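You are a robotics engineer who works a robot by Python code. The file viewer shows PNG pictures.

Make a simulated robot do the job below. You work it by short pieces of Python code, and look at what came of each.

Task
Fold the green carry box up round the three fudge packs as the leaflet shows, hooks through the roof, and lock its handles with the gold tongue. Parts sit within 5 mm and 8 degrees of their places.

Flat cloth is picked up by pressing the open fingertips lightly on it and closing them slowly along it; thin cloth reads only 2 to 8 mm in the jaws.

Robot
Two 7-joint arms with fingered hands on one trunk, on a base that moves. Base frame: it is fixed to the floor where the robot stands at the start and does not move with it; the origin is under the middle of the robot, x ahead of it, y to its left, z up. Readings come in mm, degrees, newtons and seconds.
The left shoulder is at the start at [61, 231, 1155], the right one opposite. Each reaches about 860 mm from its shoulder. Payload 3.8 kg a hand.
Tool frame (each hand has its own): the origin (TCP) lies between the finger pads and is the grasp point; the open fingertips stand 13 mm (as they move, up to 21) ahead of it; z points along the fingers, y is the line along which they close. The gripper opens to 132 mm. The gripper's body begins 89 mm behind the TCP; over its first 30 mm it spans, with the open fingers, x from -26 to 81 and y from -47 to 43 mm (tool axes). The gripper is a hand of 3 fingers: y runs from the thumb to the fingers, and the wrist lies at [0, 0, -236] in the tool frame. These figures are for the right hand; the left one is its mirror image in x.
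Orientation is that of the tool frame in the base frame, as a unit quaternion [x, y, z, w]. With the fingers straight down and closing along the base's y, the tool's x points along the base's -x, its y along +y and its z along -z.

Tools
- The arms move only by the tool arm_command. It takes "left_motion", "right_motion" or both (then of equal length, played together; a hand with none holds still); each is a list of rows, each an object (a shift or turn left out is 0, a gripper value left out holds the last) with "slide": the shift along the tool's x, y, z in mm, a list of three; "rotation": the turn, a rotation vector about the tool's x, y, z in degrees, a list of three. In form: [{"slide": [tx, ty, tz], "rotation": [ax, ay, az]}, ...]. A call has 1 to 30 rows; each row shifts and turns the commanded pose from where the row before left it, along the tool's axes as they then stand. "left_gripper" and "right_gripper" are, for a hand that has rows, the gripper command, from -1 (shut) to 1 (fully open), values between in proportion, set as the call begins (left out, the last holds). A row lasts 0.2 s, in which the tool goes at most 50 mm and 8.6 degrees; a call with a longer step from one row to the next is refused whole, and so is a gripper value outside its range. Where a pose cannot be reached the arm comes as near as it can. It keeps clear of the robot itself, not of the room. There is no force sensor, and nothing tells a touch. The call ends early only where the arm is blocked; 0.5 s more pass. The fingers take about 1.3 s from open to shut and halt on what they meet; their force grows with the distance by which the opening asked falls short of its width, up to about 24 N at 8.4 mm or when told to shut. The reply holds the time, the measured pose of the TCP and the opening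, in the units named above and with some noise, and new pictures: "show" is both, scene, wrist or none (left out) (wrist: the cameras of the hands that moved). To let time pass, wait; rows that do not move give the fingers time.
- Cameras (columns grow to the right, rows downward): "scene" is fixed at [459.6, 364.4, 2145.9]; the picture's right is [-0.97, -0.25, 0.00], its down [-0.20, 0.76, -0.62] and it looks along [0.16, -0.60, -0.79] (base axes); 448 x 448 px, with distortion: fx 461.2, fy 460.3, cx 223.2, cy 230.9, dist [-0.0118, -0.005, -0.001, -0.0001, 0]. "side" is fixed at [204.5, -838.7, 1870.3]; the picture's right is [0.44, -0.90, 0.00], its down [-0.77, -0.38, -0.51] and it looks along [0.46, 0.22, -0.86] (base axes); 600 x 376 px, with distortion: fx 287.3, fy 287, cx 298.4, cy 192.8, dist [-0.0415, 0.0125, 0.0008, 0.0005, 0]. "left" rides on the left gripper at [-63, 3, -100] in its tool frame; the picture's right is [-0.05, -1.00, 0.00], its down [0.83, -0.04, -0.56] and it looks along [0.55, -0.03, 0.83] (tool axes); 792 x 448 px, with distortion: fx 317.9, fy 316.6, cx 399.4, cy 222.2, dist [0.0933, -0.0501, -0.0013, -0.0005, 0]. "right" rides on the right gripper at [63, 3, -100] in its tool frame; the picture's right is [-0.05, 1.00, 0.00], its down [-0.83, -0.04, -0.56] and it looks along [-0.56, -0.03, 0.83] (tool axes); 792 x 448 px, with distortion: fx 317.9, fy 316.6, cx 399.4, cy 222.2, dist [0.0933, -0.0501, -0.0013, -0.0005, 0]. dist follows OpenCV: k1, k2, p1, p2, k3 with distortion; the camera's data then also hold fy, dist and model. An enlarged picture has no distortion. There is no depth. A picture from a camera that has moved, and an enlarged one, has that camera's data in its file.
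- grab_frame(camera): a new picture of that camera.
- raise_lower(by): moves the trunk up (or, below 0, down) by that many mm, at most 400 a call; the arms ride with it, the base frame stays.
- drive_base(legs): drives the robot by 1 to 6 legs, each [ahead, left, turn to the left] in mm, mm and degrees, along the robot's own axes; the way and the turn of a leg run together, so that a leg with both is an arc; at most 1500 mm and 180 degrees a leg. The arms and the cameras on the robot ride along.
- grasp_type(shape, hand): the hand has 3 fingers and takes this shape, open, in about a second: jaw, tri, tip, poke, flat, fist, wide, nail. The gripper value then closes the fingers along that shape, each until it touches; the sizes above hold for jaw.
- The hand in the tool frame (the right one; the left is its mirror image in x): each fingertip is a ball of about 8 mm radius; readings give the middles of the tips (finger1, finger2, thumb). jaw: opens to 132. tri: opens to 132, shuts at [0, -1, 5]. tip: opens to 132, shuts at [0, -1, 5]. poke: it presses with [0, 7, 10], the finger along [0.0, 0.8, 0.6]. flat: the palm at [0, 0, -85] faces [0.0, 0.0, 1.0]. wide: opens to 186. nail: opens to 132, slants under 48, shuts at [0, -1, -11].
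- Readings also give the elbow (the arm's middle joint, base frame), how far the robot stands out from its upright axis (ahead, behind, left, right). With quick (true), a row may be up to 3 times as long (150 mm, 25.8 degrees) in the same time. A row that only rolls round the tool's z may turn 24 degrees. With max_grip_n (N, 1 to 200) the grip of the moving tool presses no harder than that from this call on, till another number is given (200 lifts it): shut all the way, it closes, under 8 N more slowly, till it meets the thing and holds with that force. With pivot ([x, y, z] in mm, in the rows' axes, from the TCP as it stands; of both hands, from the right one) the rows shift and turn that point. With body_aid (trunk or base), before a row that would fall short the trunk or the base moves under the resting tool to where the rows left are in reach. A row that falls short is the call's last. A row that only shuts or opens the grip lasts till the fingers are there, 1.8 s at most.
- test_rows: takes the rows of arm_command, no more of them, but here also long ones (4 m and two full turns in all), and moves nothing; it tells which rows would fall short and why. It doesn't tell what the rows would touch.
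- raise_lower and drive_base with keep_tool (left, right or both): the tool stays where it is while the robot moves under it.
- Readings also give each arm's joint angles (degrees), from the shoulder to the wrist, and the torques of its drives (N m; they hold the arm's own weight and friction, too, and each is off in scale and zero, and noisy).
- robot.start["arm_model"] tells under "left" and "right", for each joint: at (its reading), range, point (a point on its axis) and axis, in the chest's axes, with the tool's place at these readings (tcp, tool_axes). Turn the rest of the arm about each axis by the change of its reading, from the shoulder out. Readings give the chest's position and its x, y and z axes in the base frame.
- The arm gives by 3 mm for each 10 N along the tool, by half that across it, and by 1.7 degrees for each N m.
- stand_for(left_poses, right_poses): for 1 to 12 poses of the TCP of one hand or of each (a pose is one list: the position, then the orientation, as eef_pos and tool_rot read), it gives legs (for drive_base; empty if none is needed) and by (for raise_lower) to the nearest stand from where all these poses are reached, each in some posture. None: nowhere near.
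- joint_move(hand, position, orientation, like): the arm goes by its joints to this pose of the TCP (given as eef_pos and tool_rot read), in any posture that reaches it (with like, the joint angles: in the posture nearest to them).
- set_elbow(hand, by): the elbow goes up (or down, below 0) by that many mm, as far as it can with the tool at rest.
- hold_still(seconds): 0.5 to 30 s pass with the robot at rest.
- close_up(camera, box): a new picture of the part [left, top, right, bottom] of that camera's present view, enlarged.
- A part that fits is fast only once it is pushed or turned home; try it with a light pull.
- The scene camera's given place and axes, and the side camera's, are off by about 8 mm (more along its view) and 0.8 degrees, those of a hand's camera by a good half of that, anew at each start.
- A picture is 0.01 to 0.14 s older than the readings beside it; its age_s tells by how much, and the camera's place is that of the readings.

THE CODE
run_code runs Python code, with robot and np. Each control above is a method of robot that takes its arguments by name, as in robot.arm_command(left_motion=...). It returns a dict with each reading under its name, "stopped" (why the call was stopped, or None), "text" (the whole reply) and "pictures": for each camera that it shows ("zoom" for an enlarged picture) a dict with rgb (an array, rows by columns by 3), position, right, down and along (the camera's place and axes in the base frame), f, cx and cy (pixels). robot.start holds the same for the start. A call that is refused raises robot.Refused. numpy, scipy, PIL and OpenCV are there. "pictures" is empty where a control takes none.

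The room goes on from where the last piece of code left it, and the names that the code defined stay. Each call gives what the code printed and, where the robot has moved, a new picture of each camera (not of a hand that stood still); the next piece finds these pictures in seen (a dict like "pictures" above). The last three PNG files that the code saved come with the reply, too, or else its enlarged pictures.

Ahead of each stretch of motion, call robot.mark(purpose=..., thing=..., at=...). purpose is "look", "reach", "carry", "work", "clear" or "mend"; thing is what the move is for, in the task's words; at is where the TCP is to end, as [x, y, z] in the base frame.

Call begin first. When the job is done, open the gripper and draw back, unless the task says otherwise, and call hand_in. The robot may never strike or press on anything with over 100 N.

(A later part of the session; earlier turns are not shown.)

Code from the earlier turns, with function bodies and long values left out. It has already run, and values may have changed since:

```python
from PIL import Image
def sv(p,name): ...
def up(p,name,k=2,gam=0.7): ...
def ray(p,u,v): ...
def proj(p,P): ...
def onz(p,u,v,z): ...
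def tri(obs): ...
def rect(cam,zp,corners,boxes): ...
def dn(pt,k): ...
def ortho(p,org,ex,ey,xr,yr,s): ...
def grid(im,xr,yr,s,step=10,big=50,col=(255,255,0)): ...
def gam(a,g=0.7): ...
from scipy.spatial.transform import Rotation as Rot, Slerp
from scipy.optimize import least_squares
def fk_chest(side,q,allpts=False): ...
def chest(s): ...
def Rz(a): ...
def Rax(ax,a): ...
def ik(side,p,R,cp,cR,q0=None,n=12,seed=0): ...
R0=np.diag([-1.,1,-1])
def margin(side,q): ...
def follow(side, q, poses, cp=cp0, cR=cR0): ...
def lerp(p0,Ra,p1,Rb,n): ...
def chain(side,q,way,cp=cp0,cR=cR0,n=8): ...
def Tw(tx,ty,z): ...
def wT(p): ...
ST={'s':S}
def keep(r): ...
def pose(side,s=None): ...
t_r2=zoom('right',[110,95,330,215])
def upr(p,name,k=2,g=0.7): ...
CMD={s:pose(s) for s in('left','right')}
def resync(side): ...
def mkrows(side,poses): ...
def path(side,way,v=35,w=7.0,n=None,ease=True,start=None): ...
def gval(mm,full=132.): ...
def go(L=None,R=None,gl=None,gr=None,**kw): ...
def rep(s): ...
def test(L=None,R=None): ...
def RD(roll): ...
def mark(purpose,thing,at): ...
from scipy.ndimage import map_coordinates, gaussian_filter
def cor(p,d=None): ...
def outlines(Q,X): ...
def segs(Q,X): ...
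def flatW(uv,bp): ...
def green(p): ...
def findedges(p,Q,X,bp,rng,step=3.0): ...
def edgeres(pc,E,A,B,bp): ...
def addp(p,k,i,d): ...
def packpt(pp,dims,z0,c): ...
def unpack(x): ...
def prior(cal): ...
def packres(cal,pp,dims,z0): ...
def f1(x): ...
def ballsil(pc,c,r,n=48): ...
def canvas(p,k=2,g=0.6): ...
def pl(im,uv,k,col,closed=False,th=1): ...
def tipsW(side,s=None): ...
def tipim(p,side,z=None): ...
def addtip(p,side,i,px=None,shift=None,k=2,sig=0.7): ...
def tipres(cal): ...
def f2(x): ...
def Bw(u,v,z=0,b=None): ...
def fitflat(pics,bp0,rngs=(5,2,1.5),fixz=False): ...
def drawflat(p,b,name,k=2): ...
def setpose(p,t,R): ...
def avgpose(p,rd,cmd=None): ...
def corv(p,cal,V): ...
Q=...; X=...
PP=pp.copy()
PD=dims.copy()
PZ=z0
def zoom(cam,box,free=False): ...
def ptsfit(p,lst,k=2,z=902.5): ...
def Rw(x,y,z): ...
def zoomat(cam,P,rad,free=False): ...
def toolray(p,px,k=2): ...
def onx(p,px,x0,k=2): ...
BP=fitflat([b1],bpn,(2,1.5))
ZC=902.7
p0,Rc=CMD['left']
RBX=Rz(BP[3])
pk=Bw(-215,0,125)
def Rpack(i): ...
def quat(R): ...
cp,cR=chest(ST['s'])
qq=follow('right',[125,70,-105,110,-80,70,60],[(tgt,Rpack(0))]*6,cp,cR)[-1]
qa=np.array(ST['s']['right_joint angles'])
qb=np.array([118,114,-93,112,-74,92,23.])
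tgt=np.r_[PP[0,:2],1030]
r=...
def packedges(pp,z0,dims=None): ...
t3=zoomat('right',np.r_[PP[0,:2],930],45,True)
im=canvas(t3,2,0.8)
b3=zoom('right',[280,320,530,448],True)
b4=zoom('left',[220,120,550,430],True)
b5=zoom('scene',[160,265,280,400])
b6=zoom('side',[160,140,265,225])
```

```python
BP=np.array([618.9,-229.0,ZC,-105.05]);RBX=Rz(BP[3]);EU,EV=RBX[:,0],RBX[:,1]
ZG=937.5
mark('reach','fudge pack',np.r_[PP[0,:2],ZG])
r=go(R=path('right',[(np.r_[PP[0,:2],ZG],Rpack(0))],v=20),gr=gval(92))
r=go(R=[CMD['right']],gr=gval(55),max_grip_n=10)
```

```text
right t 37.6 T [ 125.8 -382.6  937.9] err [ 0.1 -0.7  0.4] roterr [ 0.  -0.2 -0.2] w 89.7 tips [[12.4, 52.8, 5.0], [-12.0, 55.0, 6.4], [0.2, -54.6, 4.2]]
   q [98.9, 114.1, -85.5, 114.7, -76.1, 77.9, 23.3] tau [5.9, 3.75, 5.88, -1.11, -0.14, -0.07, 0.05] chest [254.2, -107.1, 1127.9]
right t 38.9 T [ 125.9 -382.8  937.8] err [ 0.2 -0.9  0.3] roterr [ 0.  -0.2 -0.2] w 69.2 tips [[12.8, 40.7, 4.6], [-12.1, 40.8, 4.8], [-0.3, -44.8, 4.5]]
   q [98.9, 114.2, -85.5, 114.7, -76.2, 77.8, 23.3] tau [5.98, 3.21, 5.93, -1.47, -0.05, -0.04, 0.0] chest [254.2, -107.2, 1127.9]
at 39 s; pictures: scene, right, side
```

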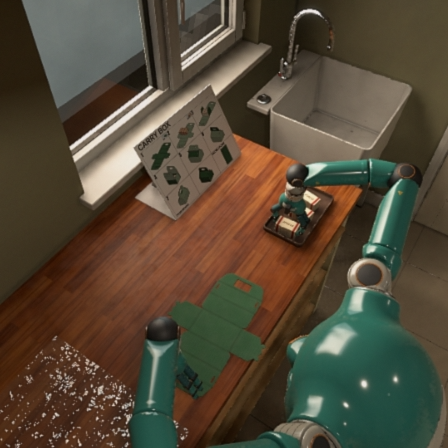

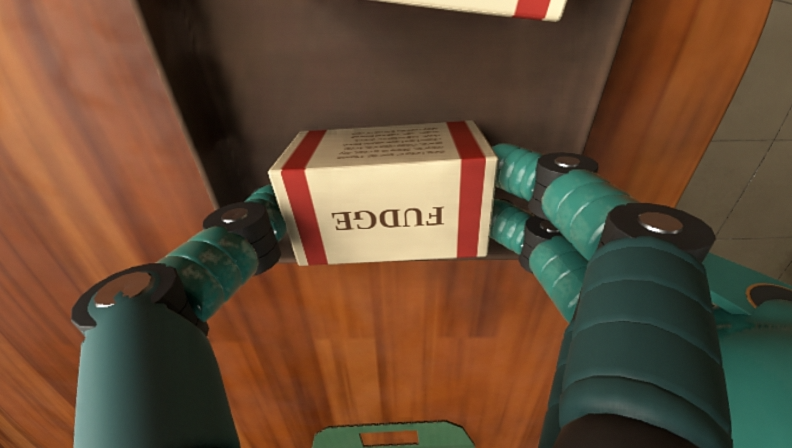

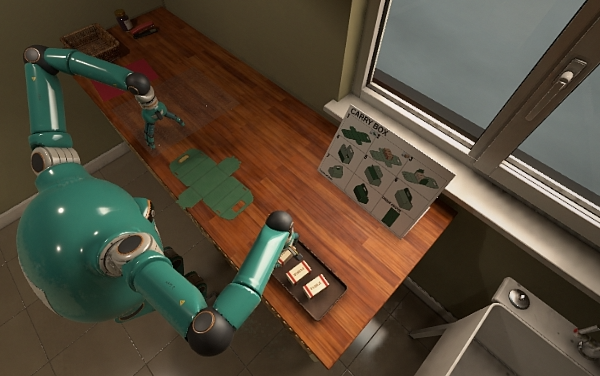

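```python
RPL=RBX@Rz(270)@R0
HG=ZG-PZ   # TCP over the pack's bottom
PITCH=42.1
def carry(v,hover=14):
    p0,Rc=CMD['right'];tg=Bw(0,v,HG+hover)-RPL@np.array([0,-2.0,0])
    sl=Slerp([0,1],Rot.from_matrix([Rc,RPL]))
    up1=p0+[0,0,52]+(tg-p0)*[0.03,0.03,0]
    mid=(p0+tg)/2;mid[2]=1010
    pre=tg+(p0-tg)*[0.07,0.07,0]+[0,0,40]
    mark('carry','fudge pack',Bw(0,v,HG))
    return go(R=path('right',[(up1,Rc),(mid,sl(0.5).as_matrix()),(pre,RPL),(tg,RPL)],v=36,w=7.5))
r=carry(PITCH)
def showheld(v,name='a.png'):
    p=zoom('right',[150,0,650,300],True);im=canvas(p,2,0.75)
    t,R=p['tool']
    P=lambda sx,sy,z:t+R@np.array([sx*PD[1]/2,sy*PD[0]/2-2,z])
    for z in(HG,HG-PD[2]): pl(im,proj(cor(p),[P(-1,-1,z),P(1,-1,z),P(1,1,z),P(-1,1,z)]),2,(0,0,255),True)
    for o in outlines(Q,X): pl(im,proj(cor(p),flatW(np.vstack([np.linspace(a,b,4) for a,b in zip(o,np.roll(o,-1,0))]),BP)),2,(255,255,0),True)
    Image.fromarray(im).save(name);return p
ph=showheld(PITCH)
fitflat([zoom('right',[0,0,792,448],True)],BP,fixz=True)
```

```text
right t 42.9 T [168.3  61.3 949.2] err [0.  0.1 0.4] roterr [ 0.2  0.  -0. ] w 54.0 tips [[12.4, 35.3, 5.4], [-12.1, 36.0, 5.9], [0.3, -37.3, 4.0]]
   q [112.1, 44.5, -75.9, 101.8, -81.5, 88.4, -8.2] tau [15.95, 4.41, 6.3, -0.5, -0.1, -0.09, 0.06] chest [252.9, -106.4, 1129.2]
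fit [ 618.85 -228.5   902.7  -104.98] T [125.91  60.81 902.7 ] n [412] rms 0.4
at 43 s; pictures: scene, right, side, a.png
```

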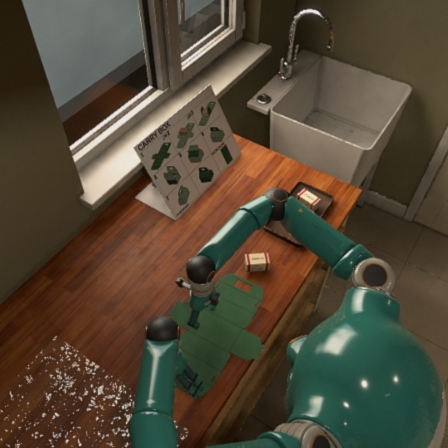

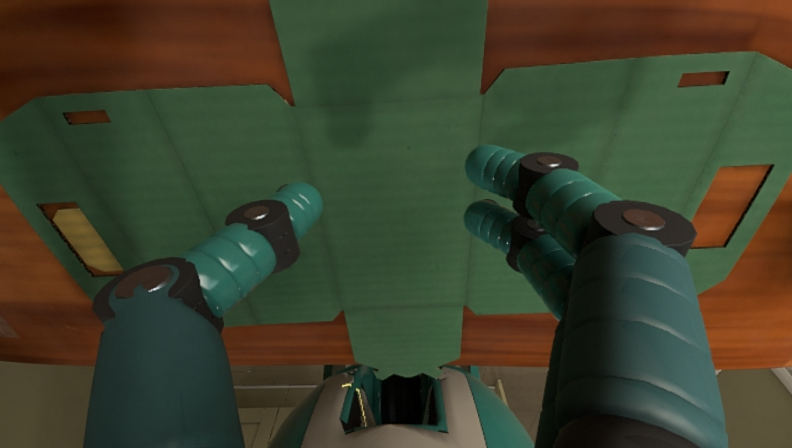

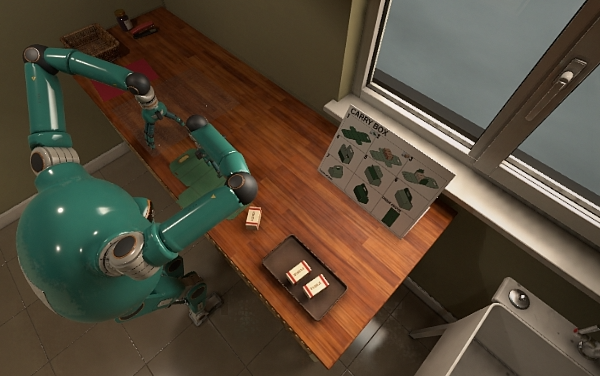

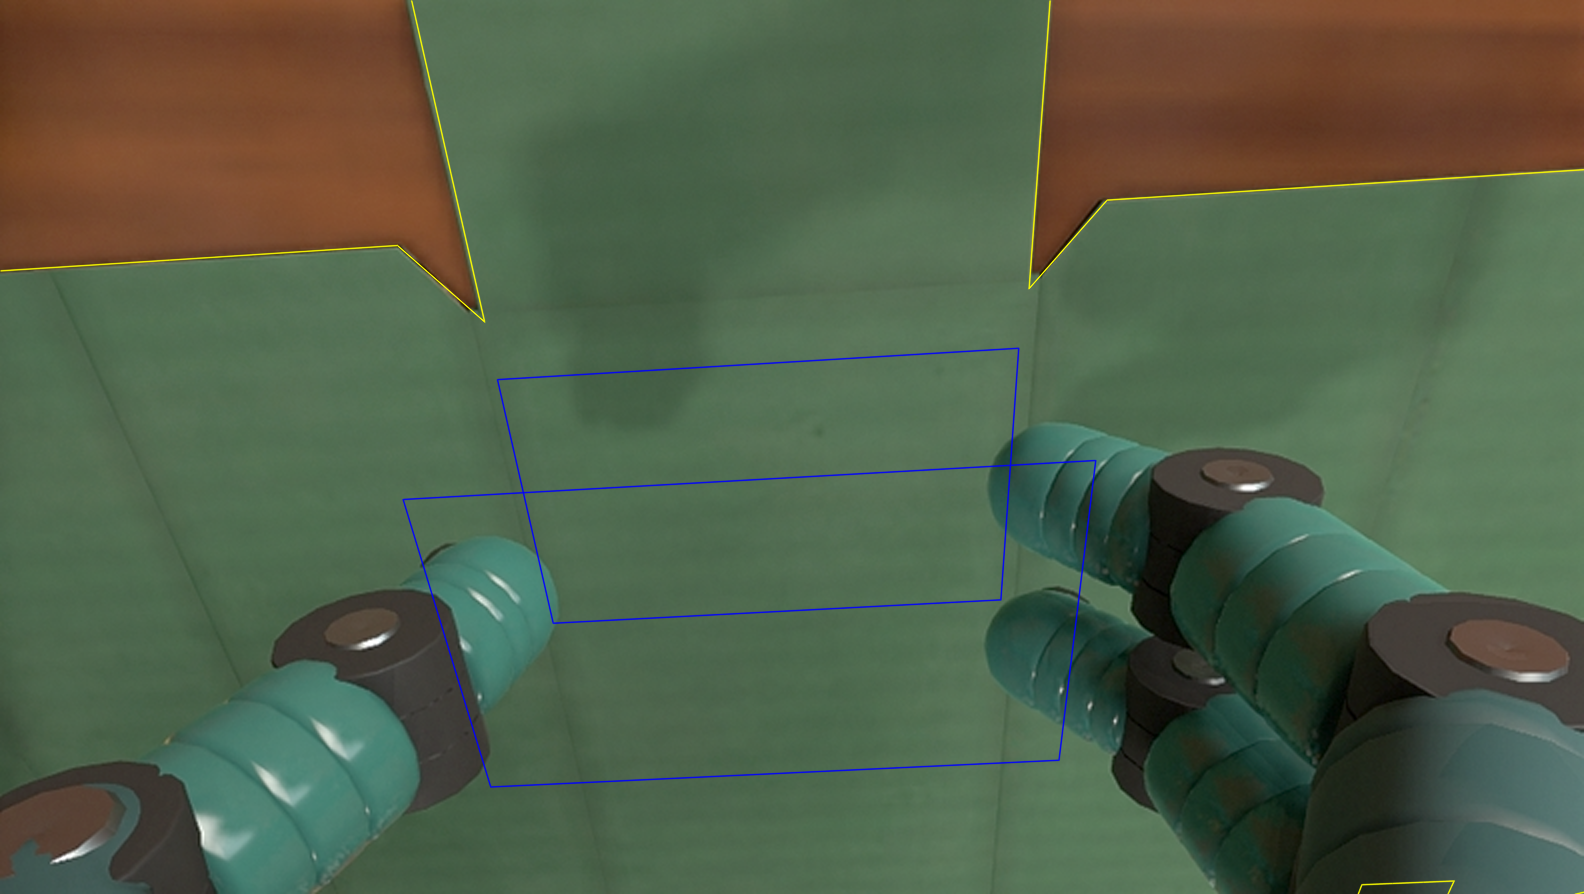

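```python
print('open54: f1 dip',onx(ph,(1237,473),20.5),'th dip',onx(ph,(362,628),8.5),'f1 pip',onx(ph,(1508,650),21.5))
d_sc=zoom('scene',[230,238,290,292]);up(d_sc,'a.png',2,0.8)
d_sd=zoom('side',[228,200,282,236]);up(d_sd,'b.png',2,0.8)
d_tr=zoom('side',[255,235,355,320]);up(d_tr,'c.png',2,0.8)
```

```text
open54: f1 dip [ 20.5   46.98 -14.15] th dip [  8.5 -44.2 -15. ] f1 pip [ 21.5   52.31 -48.03]
at 43 s; pictures: a.png, b.png, c.png
```

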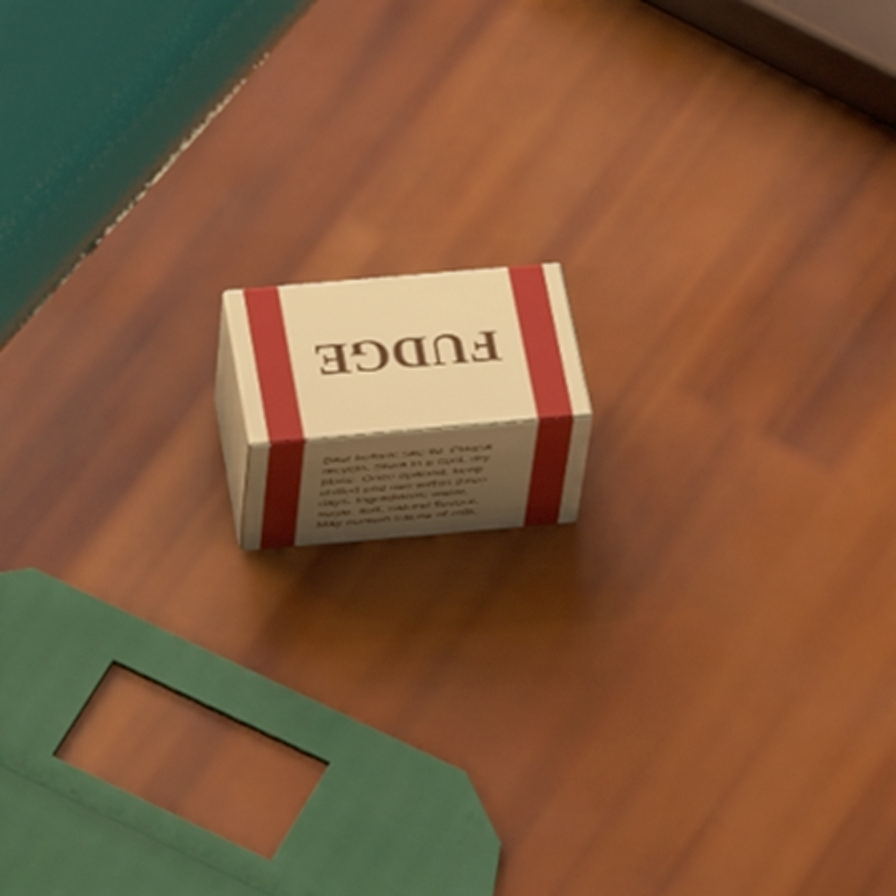

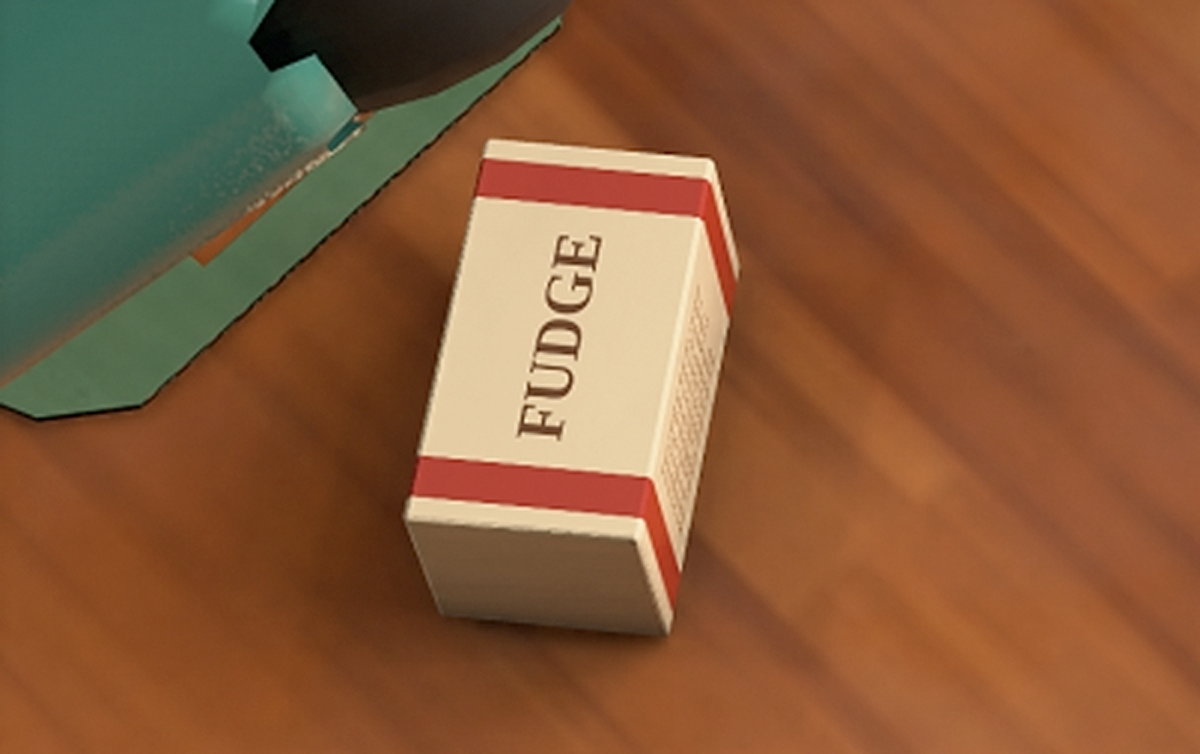

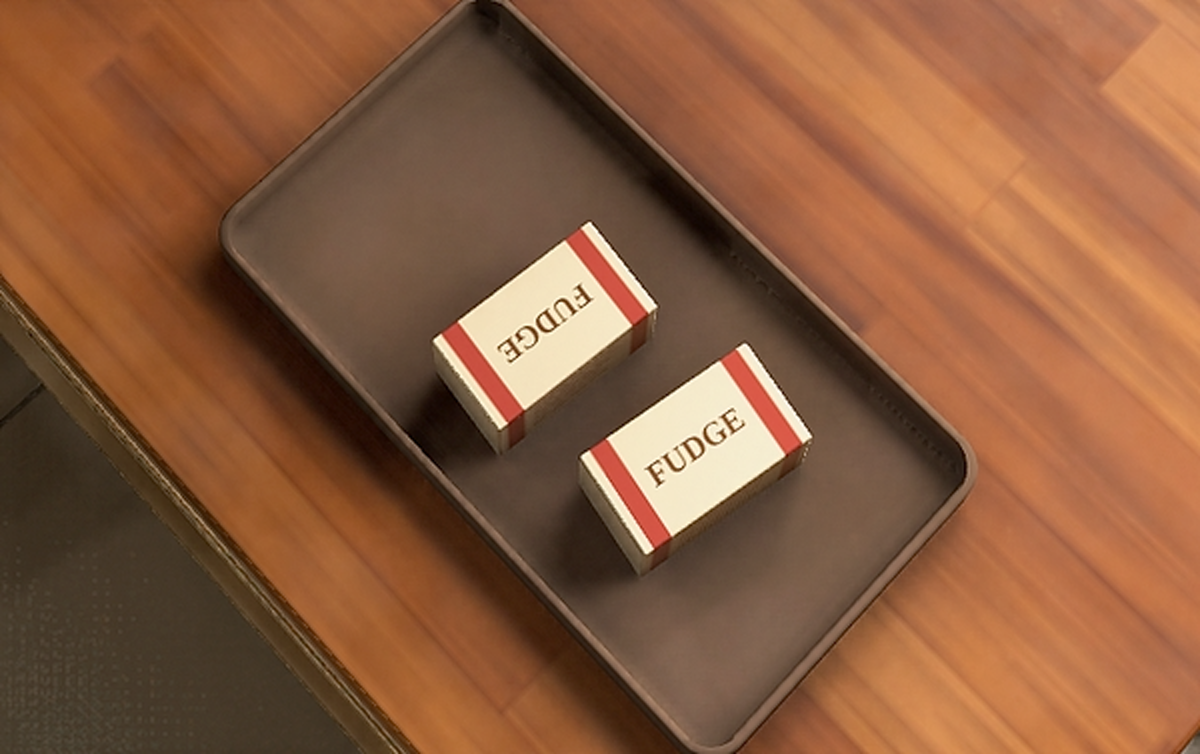

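```python
ZT=901.1
def fitpack(obs,g,z0):
    f=lambda x:np.concatenate([proj(cor(p),packpt(x,PD,z0,c))-dn(px,2) for p,d in obs for c,px in d.items()])
    s=least_squares(f,g);print('pack',s.x,'T',wT(np.r_[s.x[:2],0]),'rms',np.sqrt(np.mean(s.fun**2)).round(2));return s.x
pd0=fitpack([(d_sc,dict(a=(559,262),b=(592,414),c=(248,444),d=(223,290))),(d_sd,dict(a=(640,530),b=(404,508),c=(487,139),d=(713,158)))],[530,-480,15],ZT)
Rg=Rz(pd0[2])@Rz(90)@R0
HG=20.0
p0,Rc=CMD['right'];tg=np.r_[pd0[:2],ZT+HG]-Rg@np.array([0,-1.0,0])
mark('mend','fudge pack',tg)
sl=Slerp([0,1],Rot.from_matrix([Rc,Rg]))
r=go(R=path('right',[((p0+tg)/2*[1,1,0]+[0,0,985],sl(0.6).as_matrix()),(tg+[0,0,52],Rg),(tg,Rg)],v=26,w=7),gr=gval(98))
r=go(R=[CMD['right']],gr=-1,max_grip_n=18)
ph0=zoom('right',[150,50,650,350])
r=go(R=path('right',[(tg+[0,0,16],Rg)],n=3))
ph1=zoom('right',[150,50,650,350])
Image.fromarray(np.vstack([gam(ph0['rgb'],.8),gam(ph1['rgb'],.8)])).save('a.png')
```

```text
pack [ 548.15 -483.28   20.32] T [ 142.01 -203.11    0.  ] rms 1.5
right t 46.3 T [ 140.9 -202.7  919.9] err [-0.4  1.1 -1.2] roterr [0.2 0.4 0. ] w 96.7 tips [[11.2, 57.2, 5.6], [-12.3, 56.5, 6.3], [0.2, -58.0, 4.9]]
   q [98.6, 90.8, -76.9, 124.6, -81.5, 80.7, 20.8] tau [10.26, 4.05, 5.67, -0.44, -0.07, 0.02, 0.06] chest [254.4, -106.0, 1128.8]
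right t 48.6 T [ 141.  -202.7  920.1] err [-0.2  1.  -1. ] roterr [0.1 0.3 0. ] w 67.8 tips [[11.7, 40.7, 4.9], [-12.0, 40.6, 5.0], [0.8, -44.2, 3.5]]
   q [98.7, 90.8, -76.9, 124.6, -81.5, 80.7, 20.8] tau [9.95, 3.77, 5.82, -0.78, -0.08, -0.06, 0.0] chest [254.5, -106.0, 1128.8]
right t 49.7 T [ 142.5 -202.5  937.7] err [1.3 1.2 0.6] roterr [0.2 0.2 0. ] w 67.8 tips [[11.7, 40.7, 4.9], [-12.0, 40.6, 5.0], [0.0, -45.5, 4.3]]
   q [104.4, 92.0, -79.5, 124.8, -78.7, 81.9, 20.3] tau [9.94, 2.81, 5.77, -1.29, -0.11, -0.08, 0.01] chest [255.9, -107.0, 1125.6]
at 50 s; pictures: scene, right, side, a.png
```

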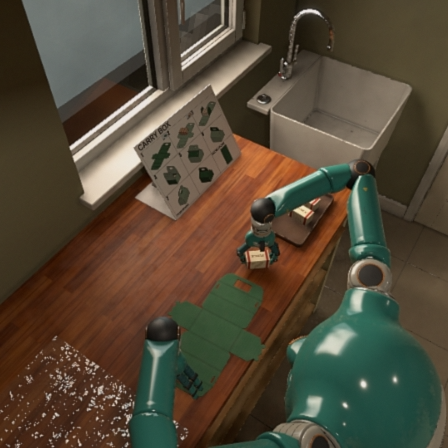

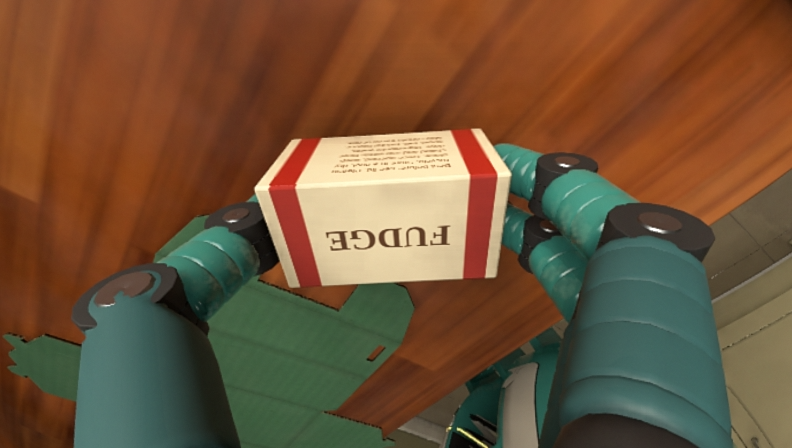

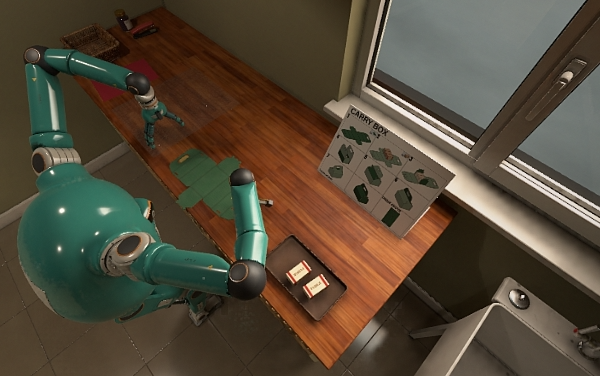

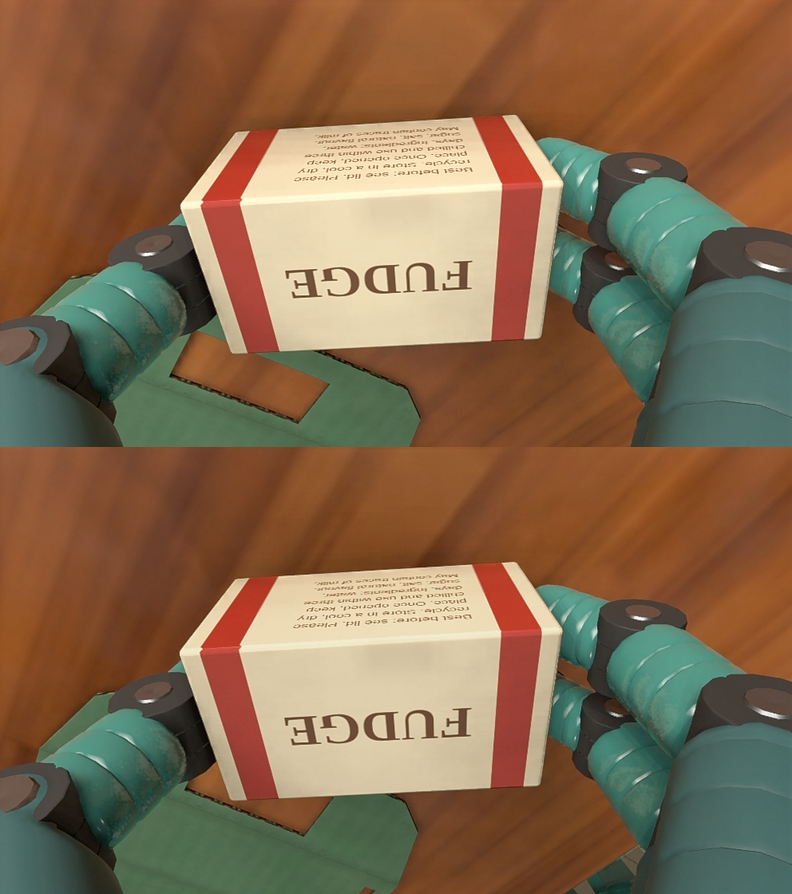

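```python
PD=np.array([73.8,40.9,40.7])
def heldfit(p,g=None,name=None):
    # pack pose in the tool frame from its silhouette and bright edges
    pc=cor(p);t,R=p['tool'];a=np.asarray(p['rgb']).astype(np.float32)
    sc=gaussian_filter(np.minimum(a[...,0],a[...,1]*1.15),0.7)
    def C(x,sx,sy,sz): return t+R@(x[:3]+Rot.from_rotvec(np.radians(x[3:])).as_matrix()@(np.array([sx*PD[1],sy*PD[0],sz*PD[2]])/2))
    ed=[((1,-1,-1),(-1,-1,-1),(.15,.85)),((1,1,-1),(-1,1,-1),(.15,.85)),((-1,-1,-1),(-1,1,-1),(.25,.75)),((1,-1,1),(1,1,1),(.25,.75)),((1,-1,1),(1,-1,-1),(.2,.8)),((1,1,1),(1,1,-1),(.2,.8))]
    x=np.array([0,-2,HG-PD[2]/2,0,0,0.]) if g is None else np.array(g,float)
    for rng in(22,10,5):
        E=[];cen=proj(pc,C(x,0,0,0))
        for i,(A_,B_,lim) in enumerate(ed):
            pa,pb=proj(pc,C(x,*A_)),proj(pc,C(x,*B_));d=(pb-pa)/np.linalg.norm(pb-pa);n=np.array([-d[1],d[0]]);n*=np.sign(n@(pa-cen))
            for f_ in np.linspace(*lim,10):
                ss=np.arange(-rng,rng,0.25);uv=pa+(pb-pa)*f_+ss[:,None]*n;pr=map_coordinates(sc,[uv[:,1],uv[:,0]],order=1);k=np.argmin(np.gradient(pr));E.append((i,*uv[k]))
        E=np.array(E)
        def f(x):
            r=[]
            for i,(A_,B_,lim) in enumerate(ed):
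                pa,pb=proj(pc,C(x,*A_)),proj(pc,C(x,*B_));d=(pb-pa)/np.linalg.norm(pb-pa);e=E[E[:,0]==i];r.append(d[0]*(e[:,2]-pa[1])-d[1]*(e[:,1]-pa[0]))
            return np.r_[np.concatenate(r),x[3:]/[1,0.5,2]]
        s=least_squares(f,x,loss='soft_l1');x=s.x
    print('held',x,'bottom at',(x[2]+PD[2]/2).round(2),'rms',np.sqrt(np.mean(s.fun**2)).round(2))
    if name:
        im=canvas(p,2,0.8)
        for A_,B_,_ in ed+[((1,-1,-1),(1,1,-1),0)]: pl(im,proj(pc,[C(x,*A_),C(x,*B_)]),2,(0,0,255))
        Image.fromarray(im).save(name)
    return x
hx=heldfit(ph0);hx=heldfit(ph1,hx)
def placepose(v,hx,hover):
    Rr=RPL@Rz(-hx[5]);return Bw(0,v,hover+PD[2]/2)-Rr@hx[:3],Rr
tg,Rr=placepose(PITCH,hx,8)
p0,Rc=CMD['right']
mark('carry','fudge pack',tg-[0,0,8])
r=go(R=path('right',[((p0+tg)/2+[0,0,10],Slerp([0,1],Rot.from_matrix([Rc,Rr]))(0.5).as_matrix()),(tg,Rr)],v=26,w=6))
ph2=zoom('right',[150,50,650,350],True);hx=heldfit(ph2,hx,'a.png')
bq=fitflat([zoom('right',[0,0,792,448],True)],BP,fixz=True)
t,R=ph2['tool'];print('pack in box',Rz(bq[3]).T@(t+R@hx[:3]-bq[:3]))
```

```text
held [-0.15 -2.35  0.06  0.65  0.04 -0.27] bottom at 20.41 rms 0.79
held [-0.18 -2.5   0.07  0.51  0.08 -0.2 ] bottom at 20.42 rms 0.8
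right t 52.7 T [167.5  61.6 930.2] err [-1.   0.8 -0.9] roterr [ 0.2 -0.1 -0. ] w 67.8 tips [[11.7, 40.7, 4.9], [-12.0, 40.6, 5.0], [0.0, -45.5, 4.3]]
   q [110.6, 44.3, -76.7, 102.7, -83.4, 87.0, -7.5] tau [16.0, 4.59, 6.76, -0.51, -0.16, -0.09, 0.04] chest [253.9, -105.2, 1128.2]
held [-0.14 -2.42  0.08  0.44  0.28 -0.06] bottom at 20.43 rms 0.6
fit [ 618.78 -228.36  902.7  -105.05] T [125.8   60.91 902.7 ] n [381] rms 0.29
pack in box [ 0.62 41.29 27.5 ]
at 53 s; pictures: scene, right, side, a.png
```

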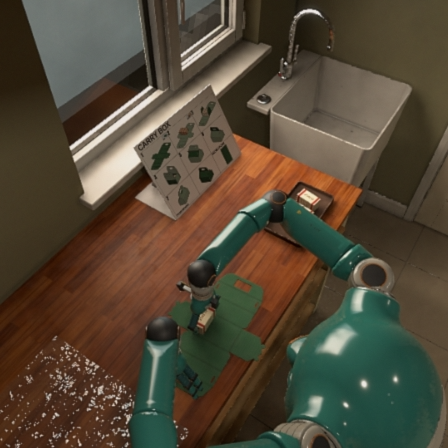

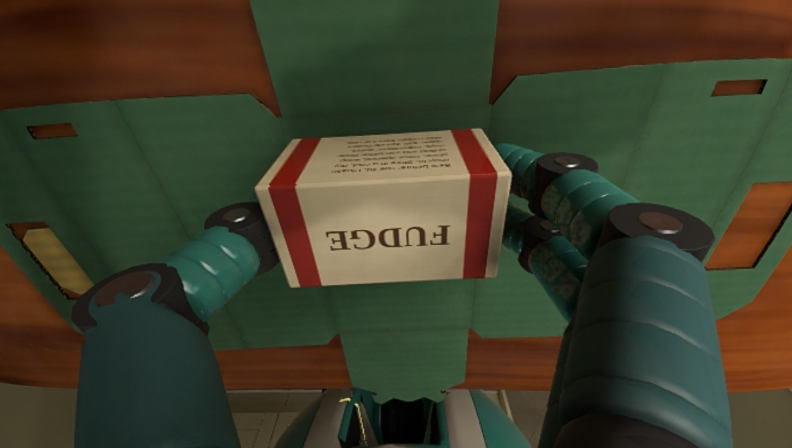

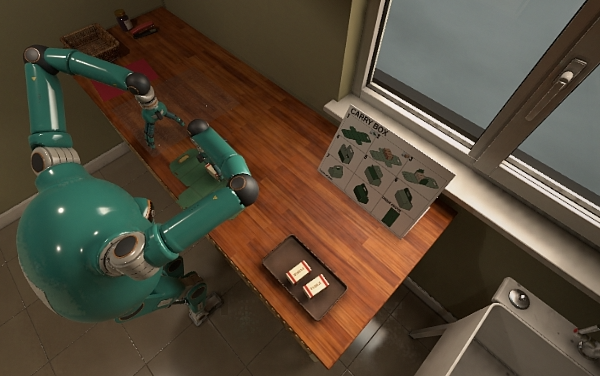

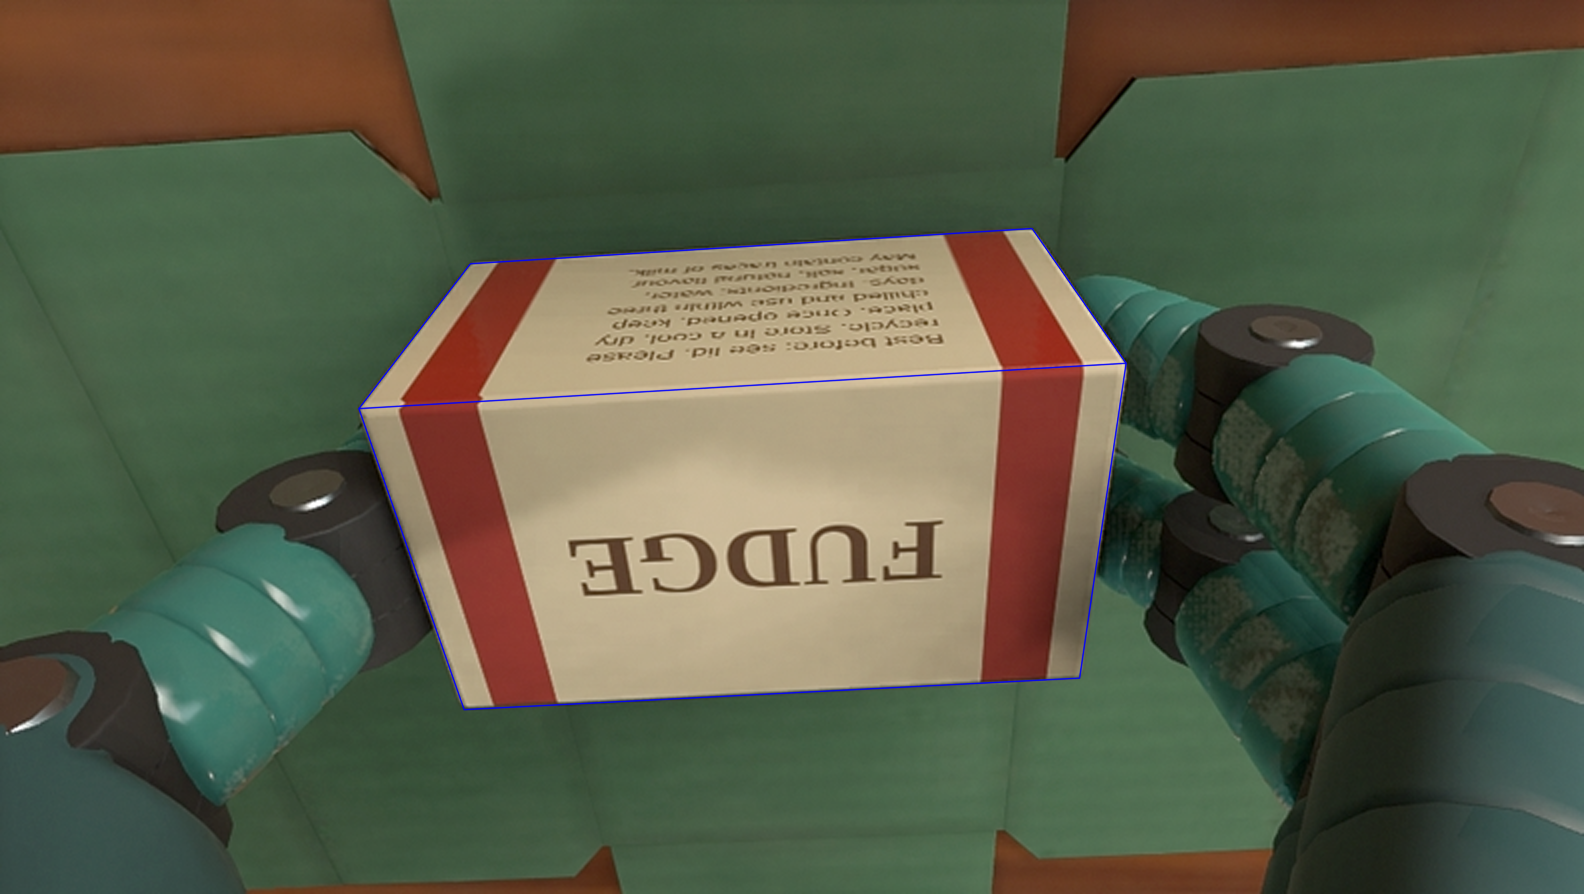

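```python
def setdown(v,hx,p,bq):
    t,R=p['tool'];cur=Rz(bq[3]).T@(t+R@hx[:3]-bq[:3]);d=RBX@(np.array([0,v,PD[2]/2-0.2])-cur)
    p1=CMD['right'][0]+d
    go(R=path('right',[(p1,CMD['right'][1])],n=3))
    mark('clear','fudge pack',p1+[0,0,55])
    go(R=[CMD['right']],gr=gval(90))
setdown(PITCH,hx,ph2,bq)
for z in(912,916,920,924):
    a=[wT(onz(cor(t_r2),*dn(px,2),z))[:2] for px in((0,14),(1380,25))];b=[wT(onz(cor(t3),*dn(px,2),z))[:2] for px in((1552,0),(1436,660))];c=[wT(onz(cor(d_tr),*dn(px,2),z))[:2] for px in((228,255),(680,745))]
    a2=[wT(onz(cor(t_r2),*dn(px,2),z))[:2] for px in((200,840),(1500,852))];c2=[wT(onz(cor(d_tr),*dn(px,2),z))[:2] for px in((505,5),(960,440))]
    print(z,'near',np.round(a,1).tolist(),np.round(b,1).tolist(),np.round(c,1).tolist(),'far',np.round(a2,1).tolist(),np.round(c2,1).tolist())
for i in(1,2): print([wT(packpt(PP[i],PD,PZ,c))[:2].round(1).tolist() for c in 'abcd'])
```

```text
right t 53.5 T [168.7  61.9 923.2] err [-0.5  0.5 -0.6] roterr [ 0.3  0.1 -0.2] w 67.8 tips [[11.7, 40.7, 4.9], [-12.0, 40.6, 5.0], [0.0, -45.5, 4.3]]
   q [111.3, 44.4, -78.3, 102.6, -83.3, 85.6, -7.5] tau [16.17, 4.45, 6.6, -0.54, -0.07, -0.06, 0.0] chest [255.8, -107.4, 1126.7]
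right t 55.0 T [168.8  62.  923.2] err [-0.4  0.6 -0.6] roterr [ 0.4 -0.  -0.2] w 89.4 tips [[12.2, 52.1, 5.2], [-12.1, 53.0, 6.0], [0.4, -54.0, 4.0]]
   q [111.3, 44.4, -78.3, 102.6, -83.4, 85.6, -7.5] tau [16.02, 4.21, 6.31, -0.59, -0.03, -0.01, 0.02] chest [255.7, -107.3, 1126.7]
912 near [[58.0, -570.9], [57.5, -359.7]] [[50.5, -417.6], [51.5, -350.0]] [[53.9, -351.1], [51.5, -595.2]] far [[206.2, -603.7], [206.6, -360.3]] [[202.5, -352.5], [201.5, -596.4]]
916 near [[57.1, -567.6], [56.6, -358.6]] [[51.8, -418.1], [52.7, -351.7]] [[53.4, -352.4], [51.1, -595.4]] far [[203.8, -600.0], [204.2, -359.2]] [[201.4, -353.8], [200.3, -596.6]]
920 near [[56.1, -564.2], [55.7, -357.5]] [[53.1, -418.5], [54.0, -353.4]] [[52.9, -353.6], [50.6, -595.7]] far [[201.3, -596.4], [201.7, -358.1]] [[200.3, -355.0], [199.2, -596.8]]
924 near [[55.2, -560.9], [54.8, -356.4]] [[54.4, -419.0], [55.3, -355.1]] [[52.4, -354.9], [50.1, -595.9]] far [[198.9, -592.7], [199.2, -356.9]] [[199.1, -356.2], [198.1, -597.1]]
[[76.6, -478.8], [81.8, -438.3], [155.0, -447.7], [149.8, -488.3]]
[[83.0, -545.7], [91.0, -505.6], [163.4, -520.0], [155.4, -560.1]]
at 55 s; pictures: scene, right, side
```

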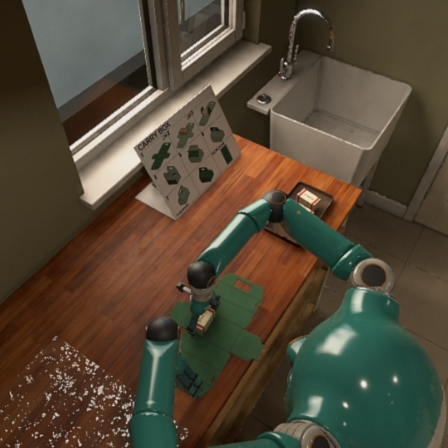

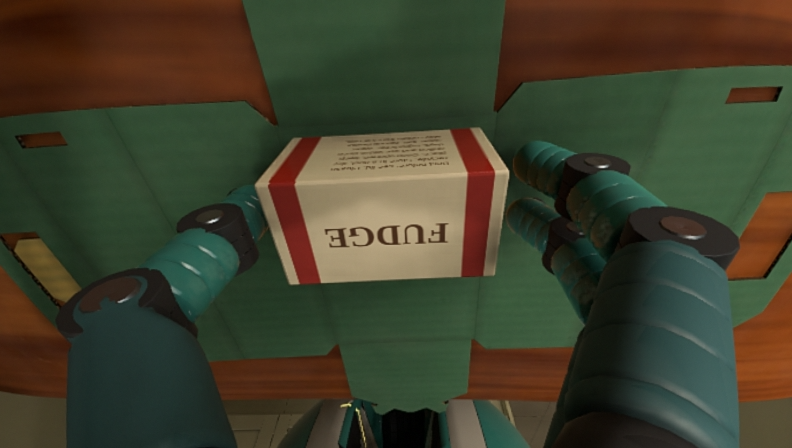

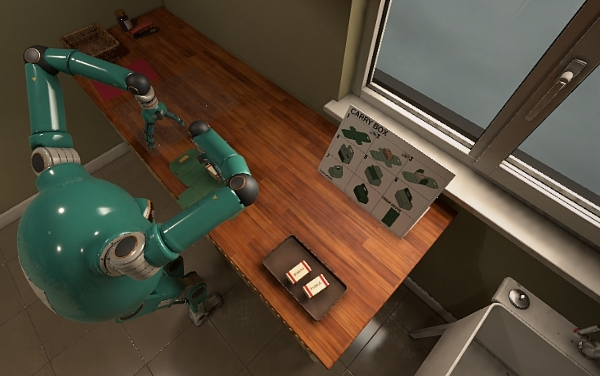

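```python
def fetch(i):
    global HG
    HG=24.0
    p0,Rc=CMD['right'];Rg=Rpack(i);tg=np.r_[PP[i,:2],PZ+HG]-Rg@np.array([0,1.5,0])
    sl=Slerp([0,1],Rot.from_matrix([Rc,Rg]))
    mark('reach','fudge pack',tg)
    up1=p0*[1,1,0]+[0,0,968]
    pre=tg*[1,1,0]+[0,0,972]
    go(R=path('right',[(up1,Rc),((up1+pre)/2+[0,0,22],sl(0.5).as_matrix()),(pre,Rg)],v=38,w=7.5),gr=gval(85))
    p=zoom('right',[200,0,600,280],True)
    return p,tg,Rg
p,tg,Rg=fetch(1)
t,R=p['tool'];g=np.r_[R.T@(np.r_[PP[1,:2],PZ+PD[2]/2]-t),0,0,0];hx=heldfit(p,g,'a.png');print(g,ST['s']['right_fingertips'])
```

```text
right t 59.1 T [ 115.8 -465.   973.5] err [-1.5 -1.6  1.5] roterr [-0.1  0.1 -0.1] w 83.9 tips [[11.6, 49.6, 5.0], [-11.8, 49.5, 5.5], [-0.1, -50.5, 3.9]]
   q [93.3, 119.6, -79.4, 102.8, -71.7, 82.7, 16.2] tau [4.6, 4.82, 6.19, -1.99, -0.11, 0.09, 0.06] chest [255.6, -107.3, 1126.8]
held [-1.89 -0.06 48.17 -0.62 -4.89 -0.61] bottom at 68.52 rms 1.98
[-1.22  0.15 47.01  0.    0.    0.  ] [[11.6, 49.6, 5.0], [-11.8, 49.5, 5.5], [-0.1, -50.5, 3.9]]
at 59 s; pictures: scene, right, side, a.png
```

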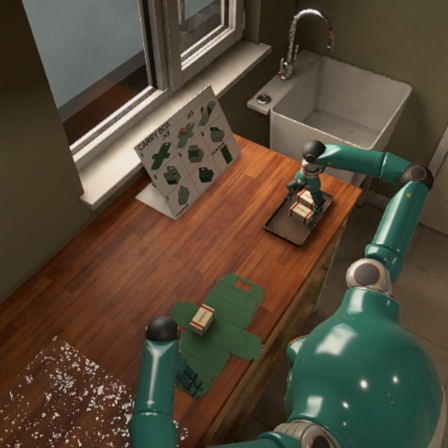

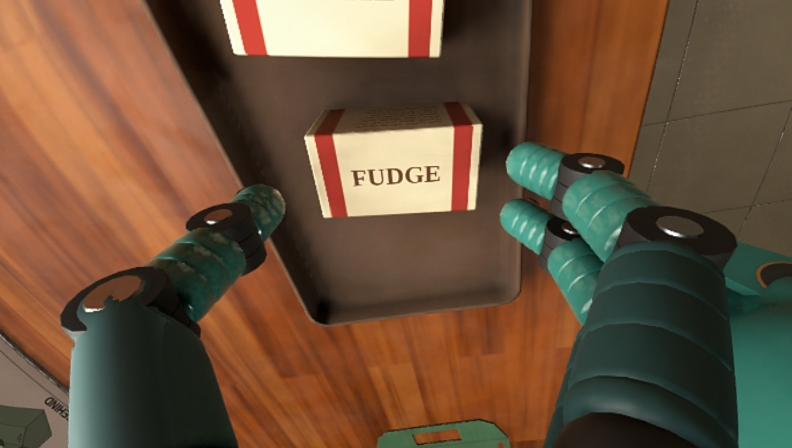

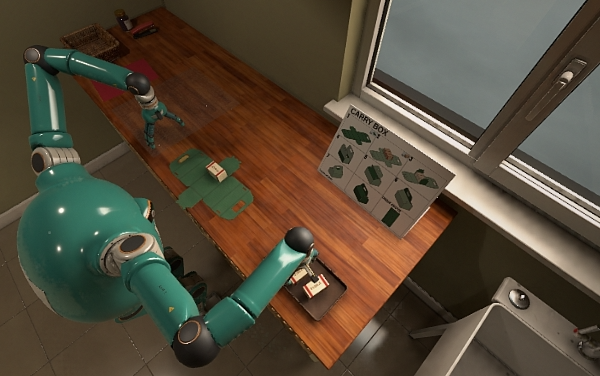

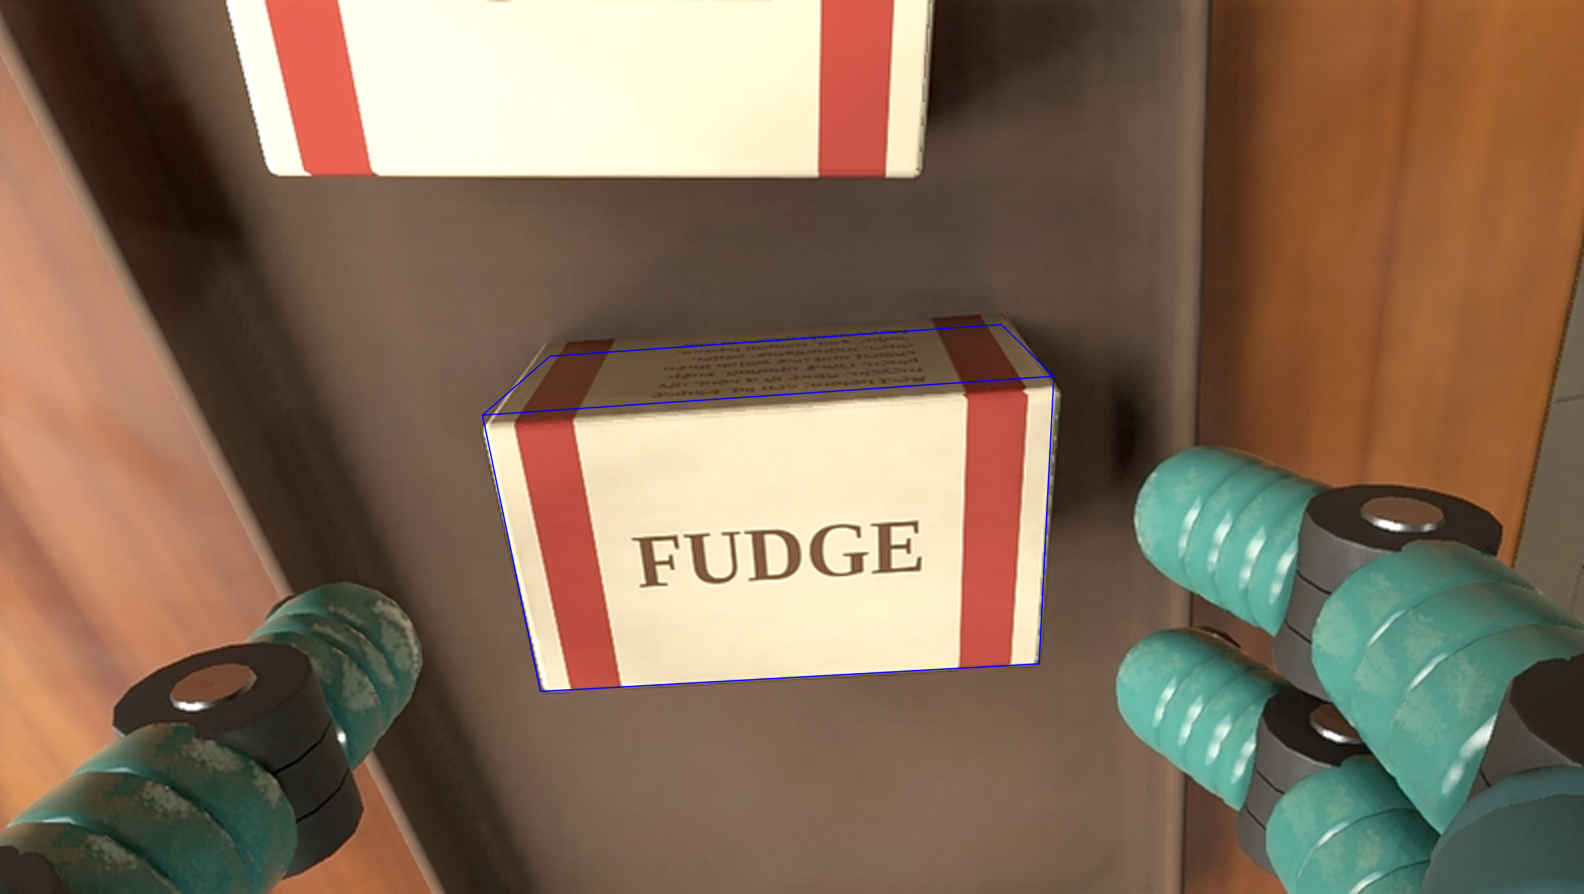

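```python
def grabcarry(tg,Rg,v):
    go(R=path('right',[(tg,Rg)],v=14))
    r=go(R=[CMD['right']],gr=-1,max_grip_n=18)
    if not 62<r['right_gripper_width']<76: print('bad grip');return None
    hx=heldfit(zoom('right',[150,50,650,350]))
    t2,Rr=placepose(v-4,hx,8)
    mark('carry','fudge pack',t2-[0,0,8]+4*EV)
    up1=tg+[0,0,34];sl=Slerp([0,1],Rot.from_matrix([Rg,Rr]))
    mid=Tw(100,-300,up1[2]+2);pre=t2+90*EU-8*EV+[0,0,10]
    go(R=path('right',[(up1,Rg),(mid,sl(0.45).as_matrix()),(pre,Rr),(t2,Rr)],v=30,w=6.5))
    p=zoom('right',[150,50,650,350],True);hx=heldfit(p,hx,'a.png')
    bq=fitflat([zoom('right',[0,0,792,448],True)],BP,fixz=True)
    t,R=p['tool'];print('pack in box',Rz(bq[3]).T@(t+R@hx[:3]-bq[:3]))
    return hx,p,bq
res=grabcarry(tg+Rg@np.array([-1.0,-1.5,0])-[0,0,0.7],Rg,0)
```

```text
right t 60.5 T [ 119.  -463.2  928.2] err [ 0.1 -0.5 -0.5] roterr [-0.2  0.1 -0.1] w 83.9 tips [[11.6, 49.6, 5.0], [-11.8, 49.5, 5.5], [-0.1, -50.5, 3.9]]
   q [89.4, 118.1, -82.8, 104.2, -73.0, 75.0, 16.8] tau [4.9, 5.26, 5.72, -1.93, -0.1, -0.1, 0.05] chest [255.6, -107.4, 1126.8]
right t 61.9 T [ 119.2 -463.2  928. ] err [ 0.3 -0.6 -0.7] roterr [-0.2  0.1 -0.1] w 67.9 tips [[11.9, 40.8, 5.3], [-12.1, 41.9, 4.8], [0.2, -44.2, 3.9]]
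   q [89.4, 118.0, -82.8, 104.2, -73.0, 75.0, 16.9] tau [5.24, 5.54, 6.0, -1.86, -0.03, 0.08, -0.01] chest [255.7, -107.4, 1126.8]
held [ 0.25 -2.1   4.17 -0.24 -1.28 -0.75] bottom at 24.52 rms 1.04
right t 67.0 T [122.1  58.8 933.9] err [ 0.1  0.8 -1.3] roterr [ 0.  -0.1  0.1] w 67.7 tips [[11.9, 40.8, 5.3], [-12.1, 40.7, 4.8], [0.2, -44.2, 3.9]]
   q [113.1, 46.1, -78.0, 112.3, -81.8, 85.3, 1.3] tau [14.98, 3.52, 6.43, -0.92, -0.14, -0.09, 0.07] chest [254.1, -107.2, 1127.0]
held [ 0.11 -2.1   4.36  1.2  -2.48 -0.31] bottom at 24.71 rms 2.29
fit [ 619.06 -228.09  902.7  -104.92] T [125.98  61.26 902.7 ] n [210] rms 0.7
pack in box [ 1.2  -4.39 27.35]
at 67 s; pictures: scene, right, side, a.png
```

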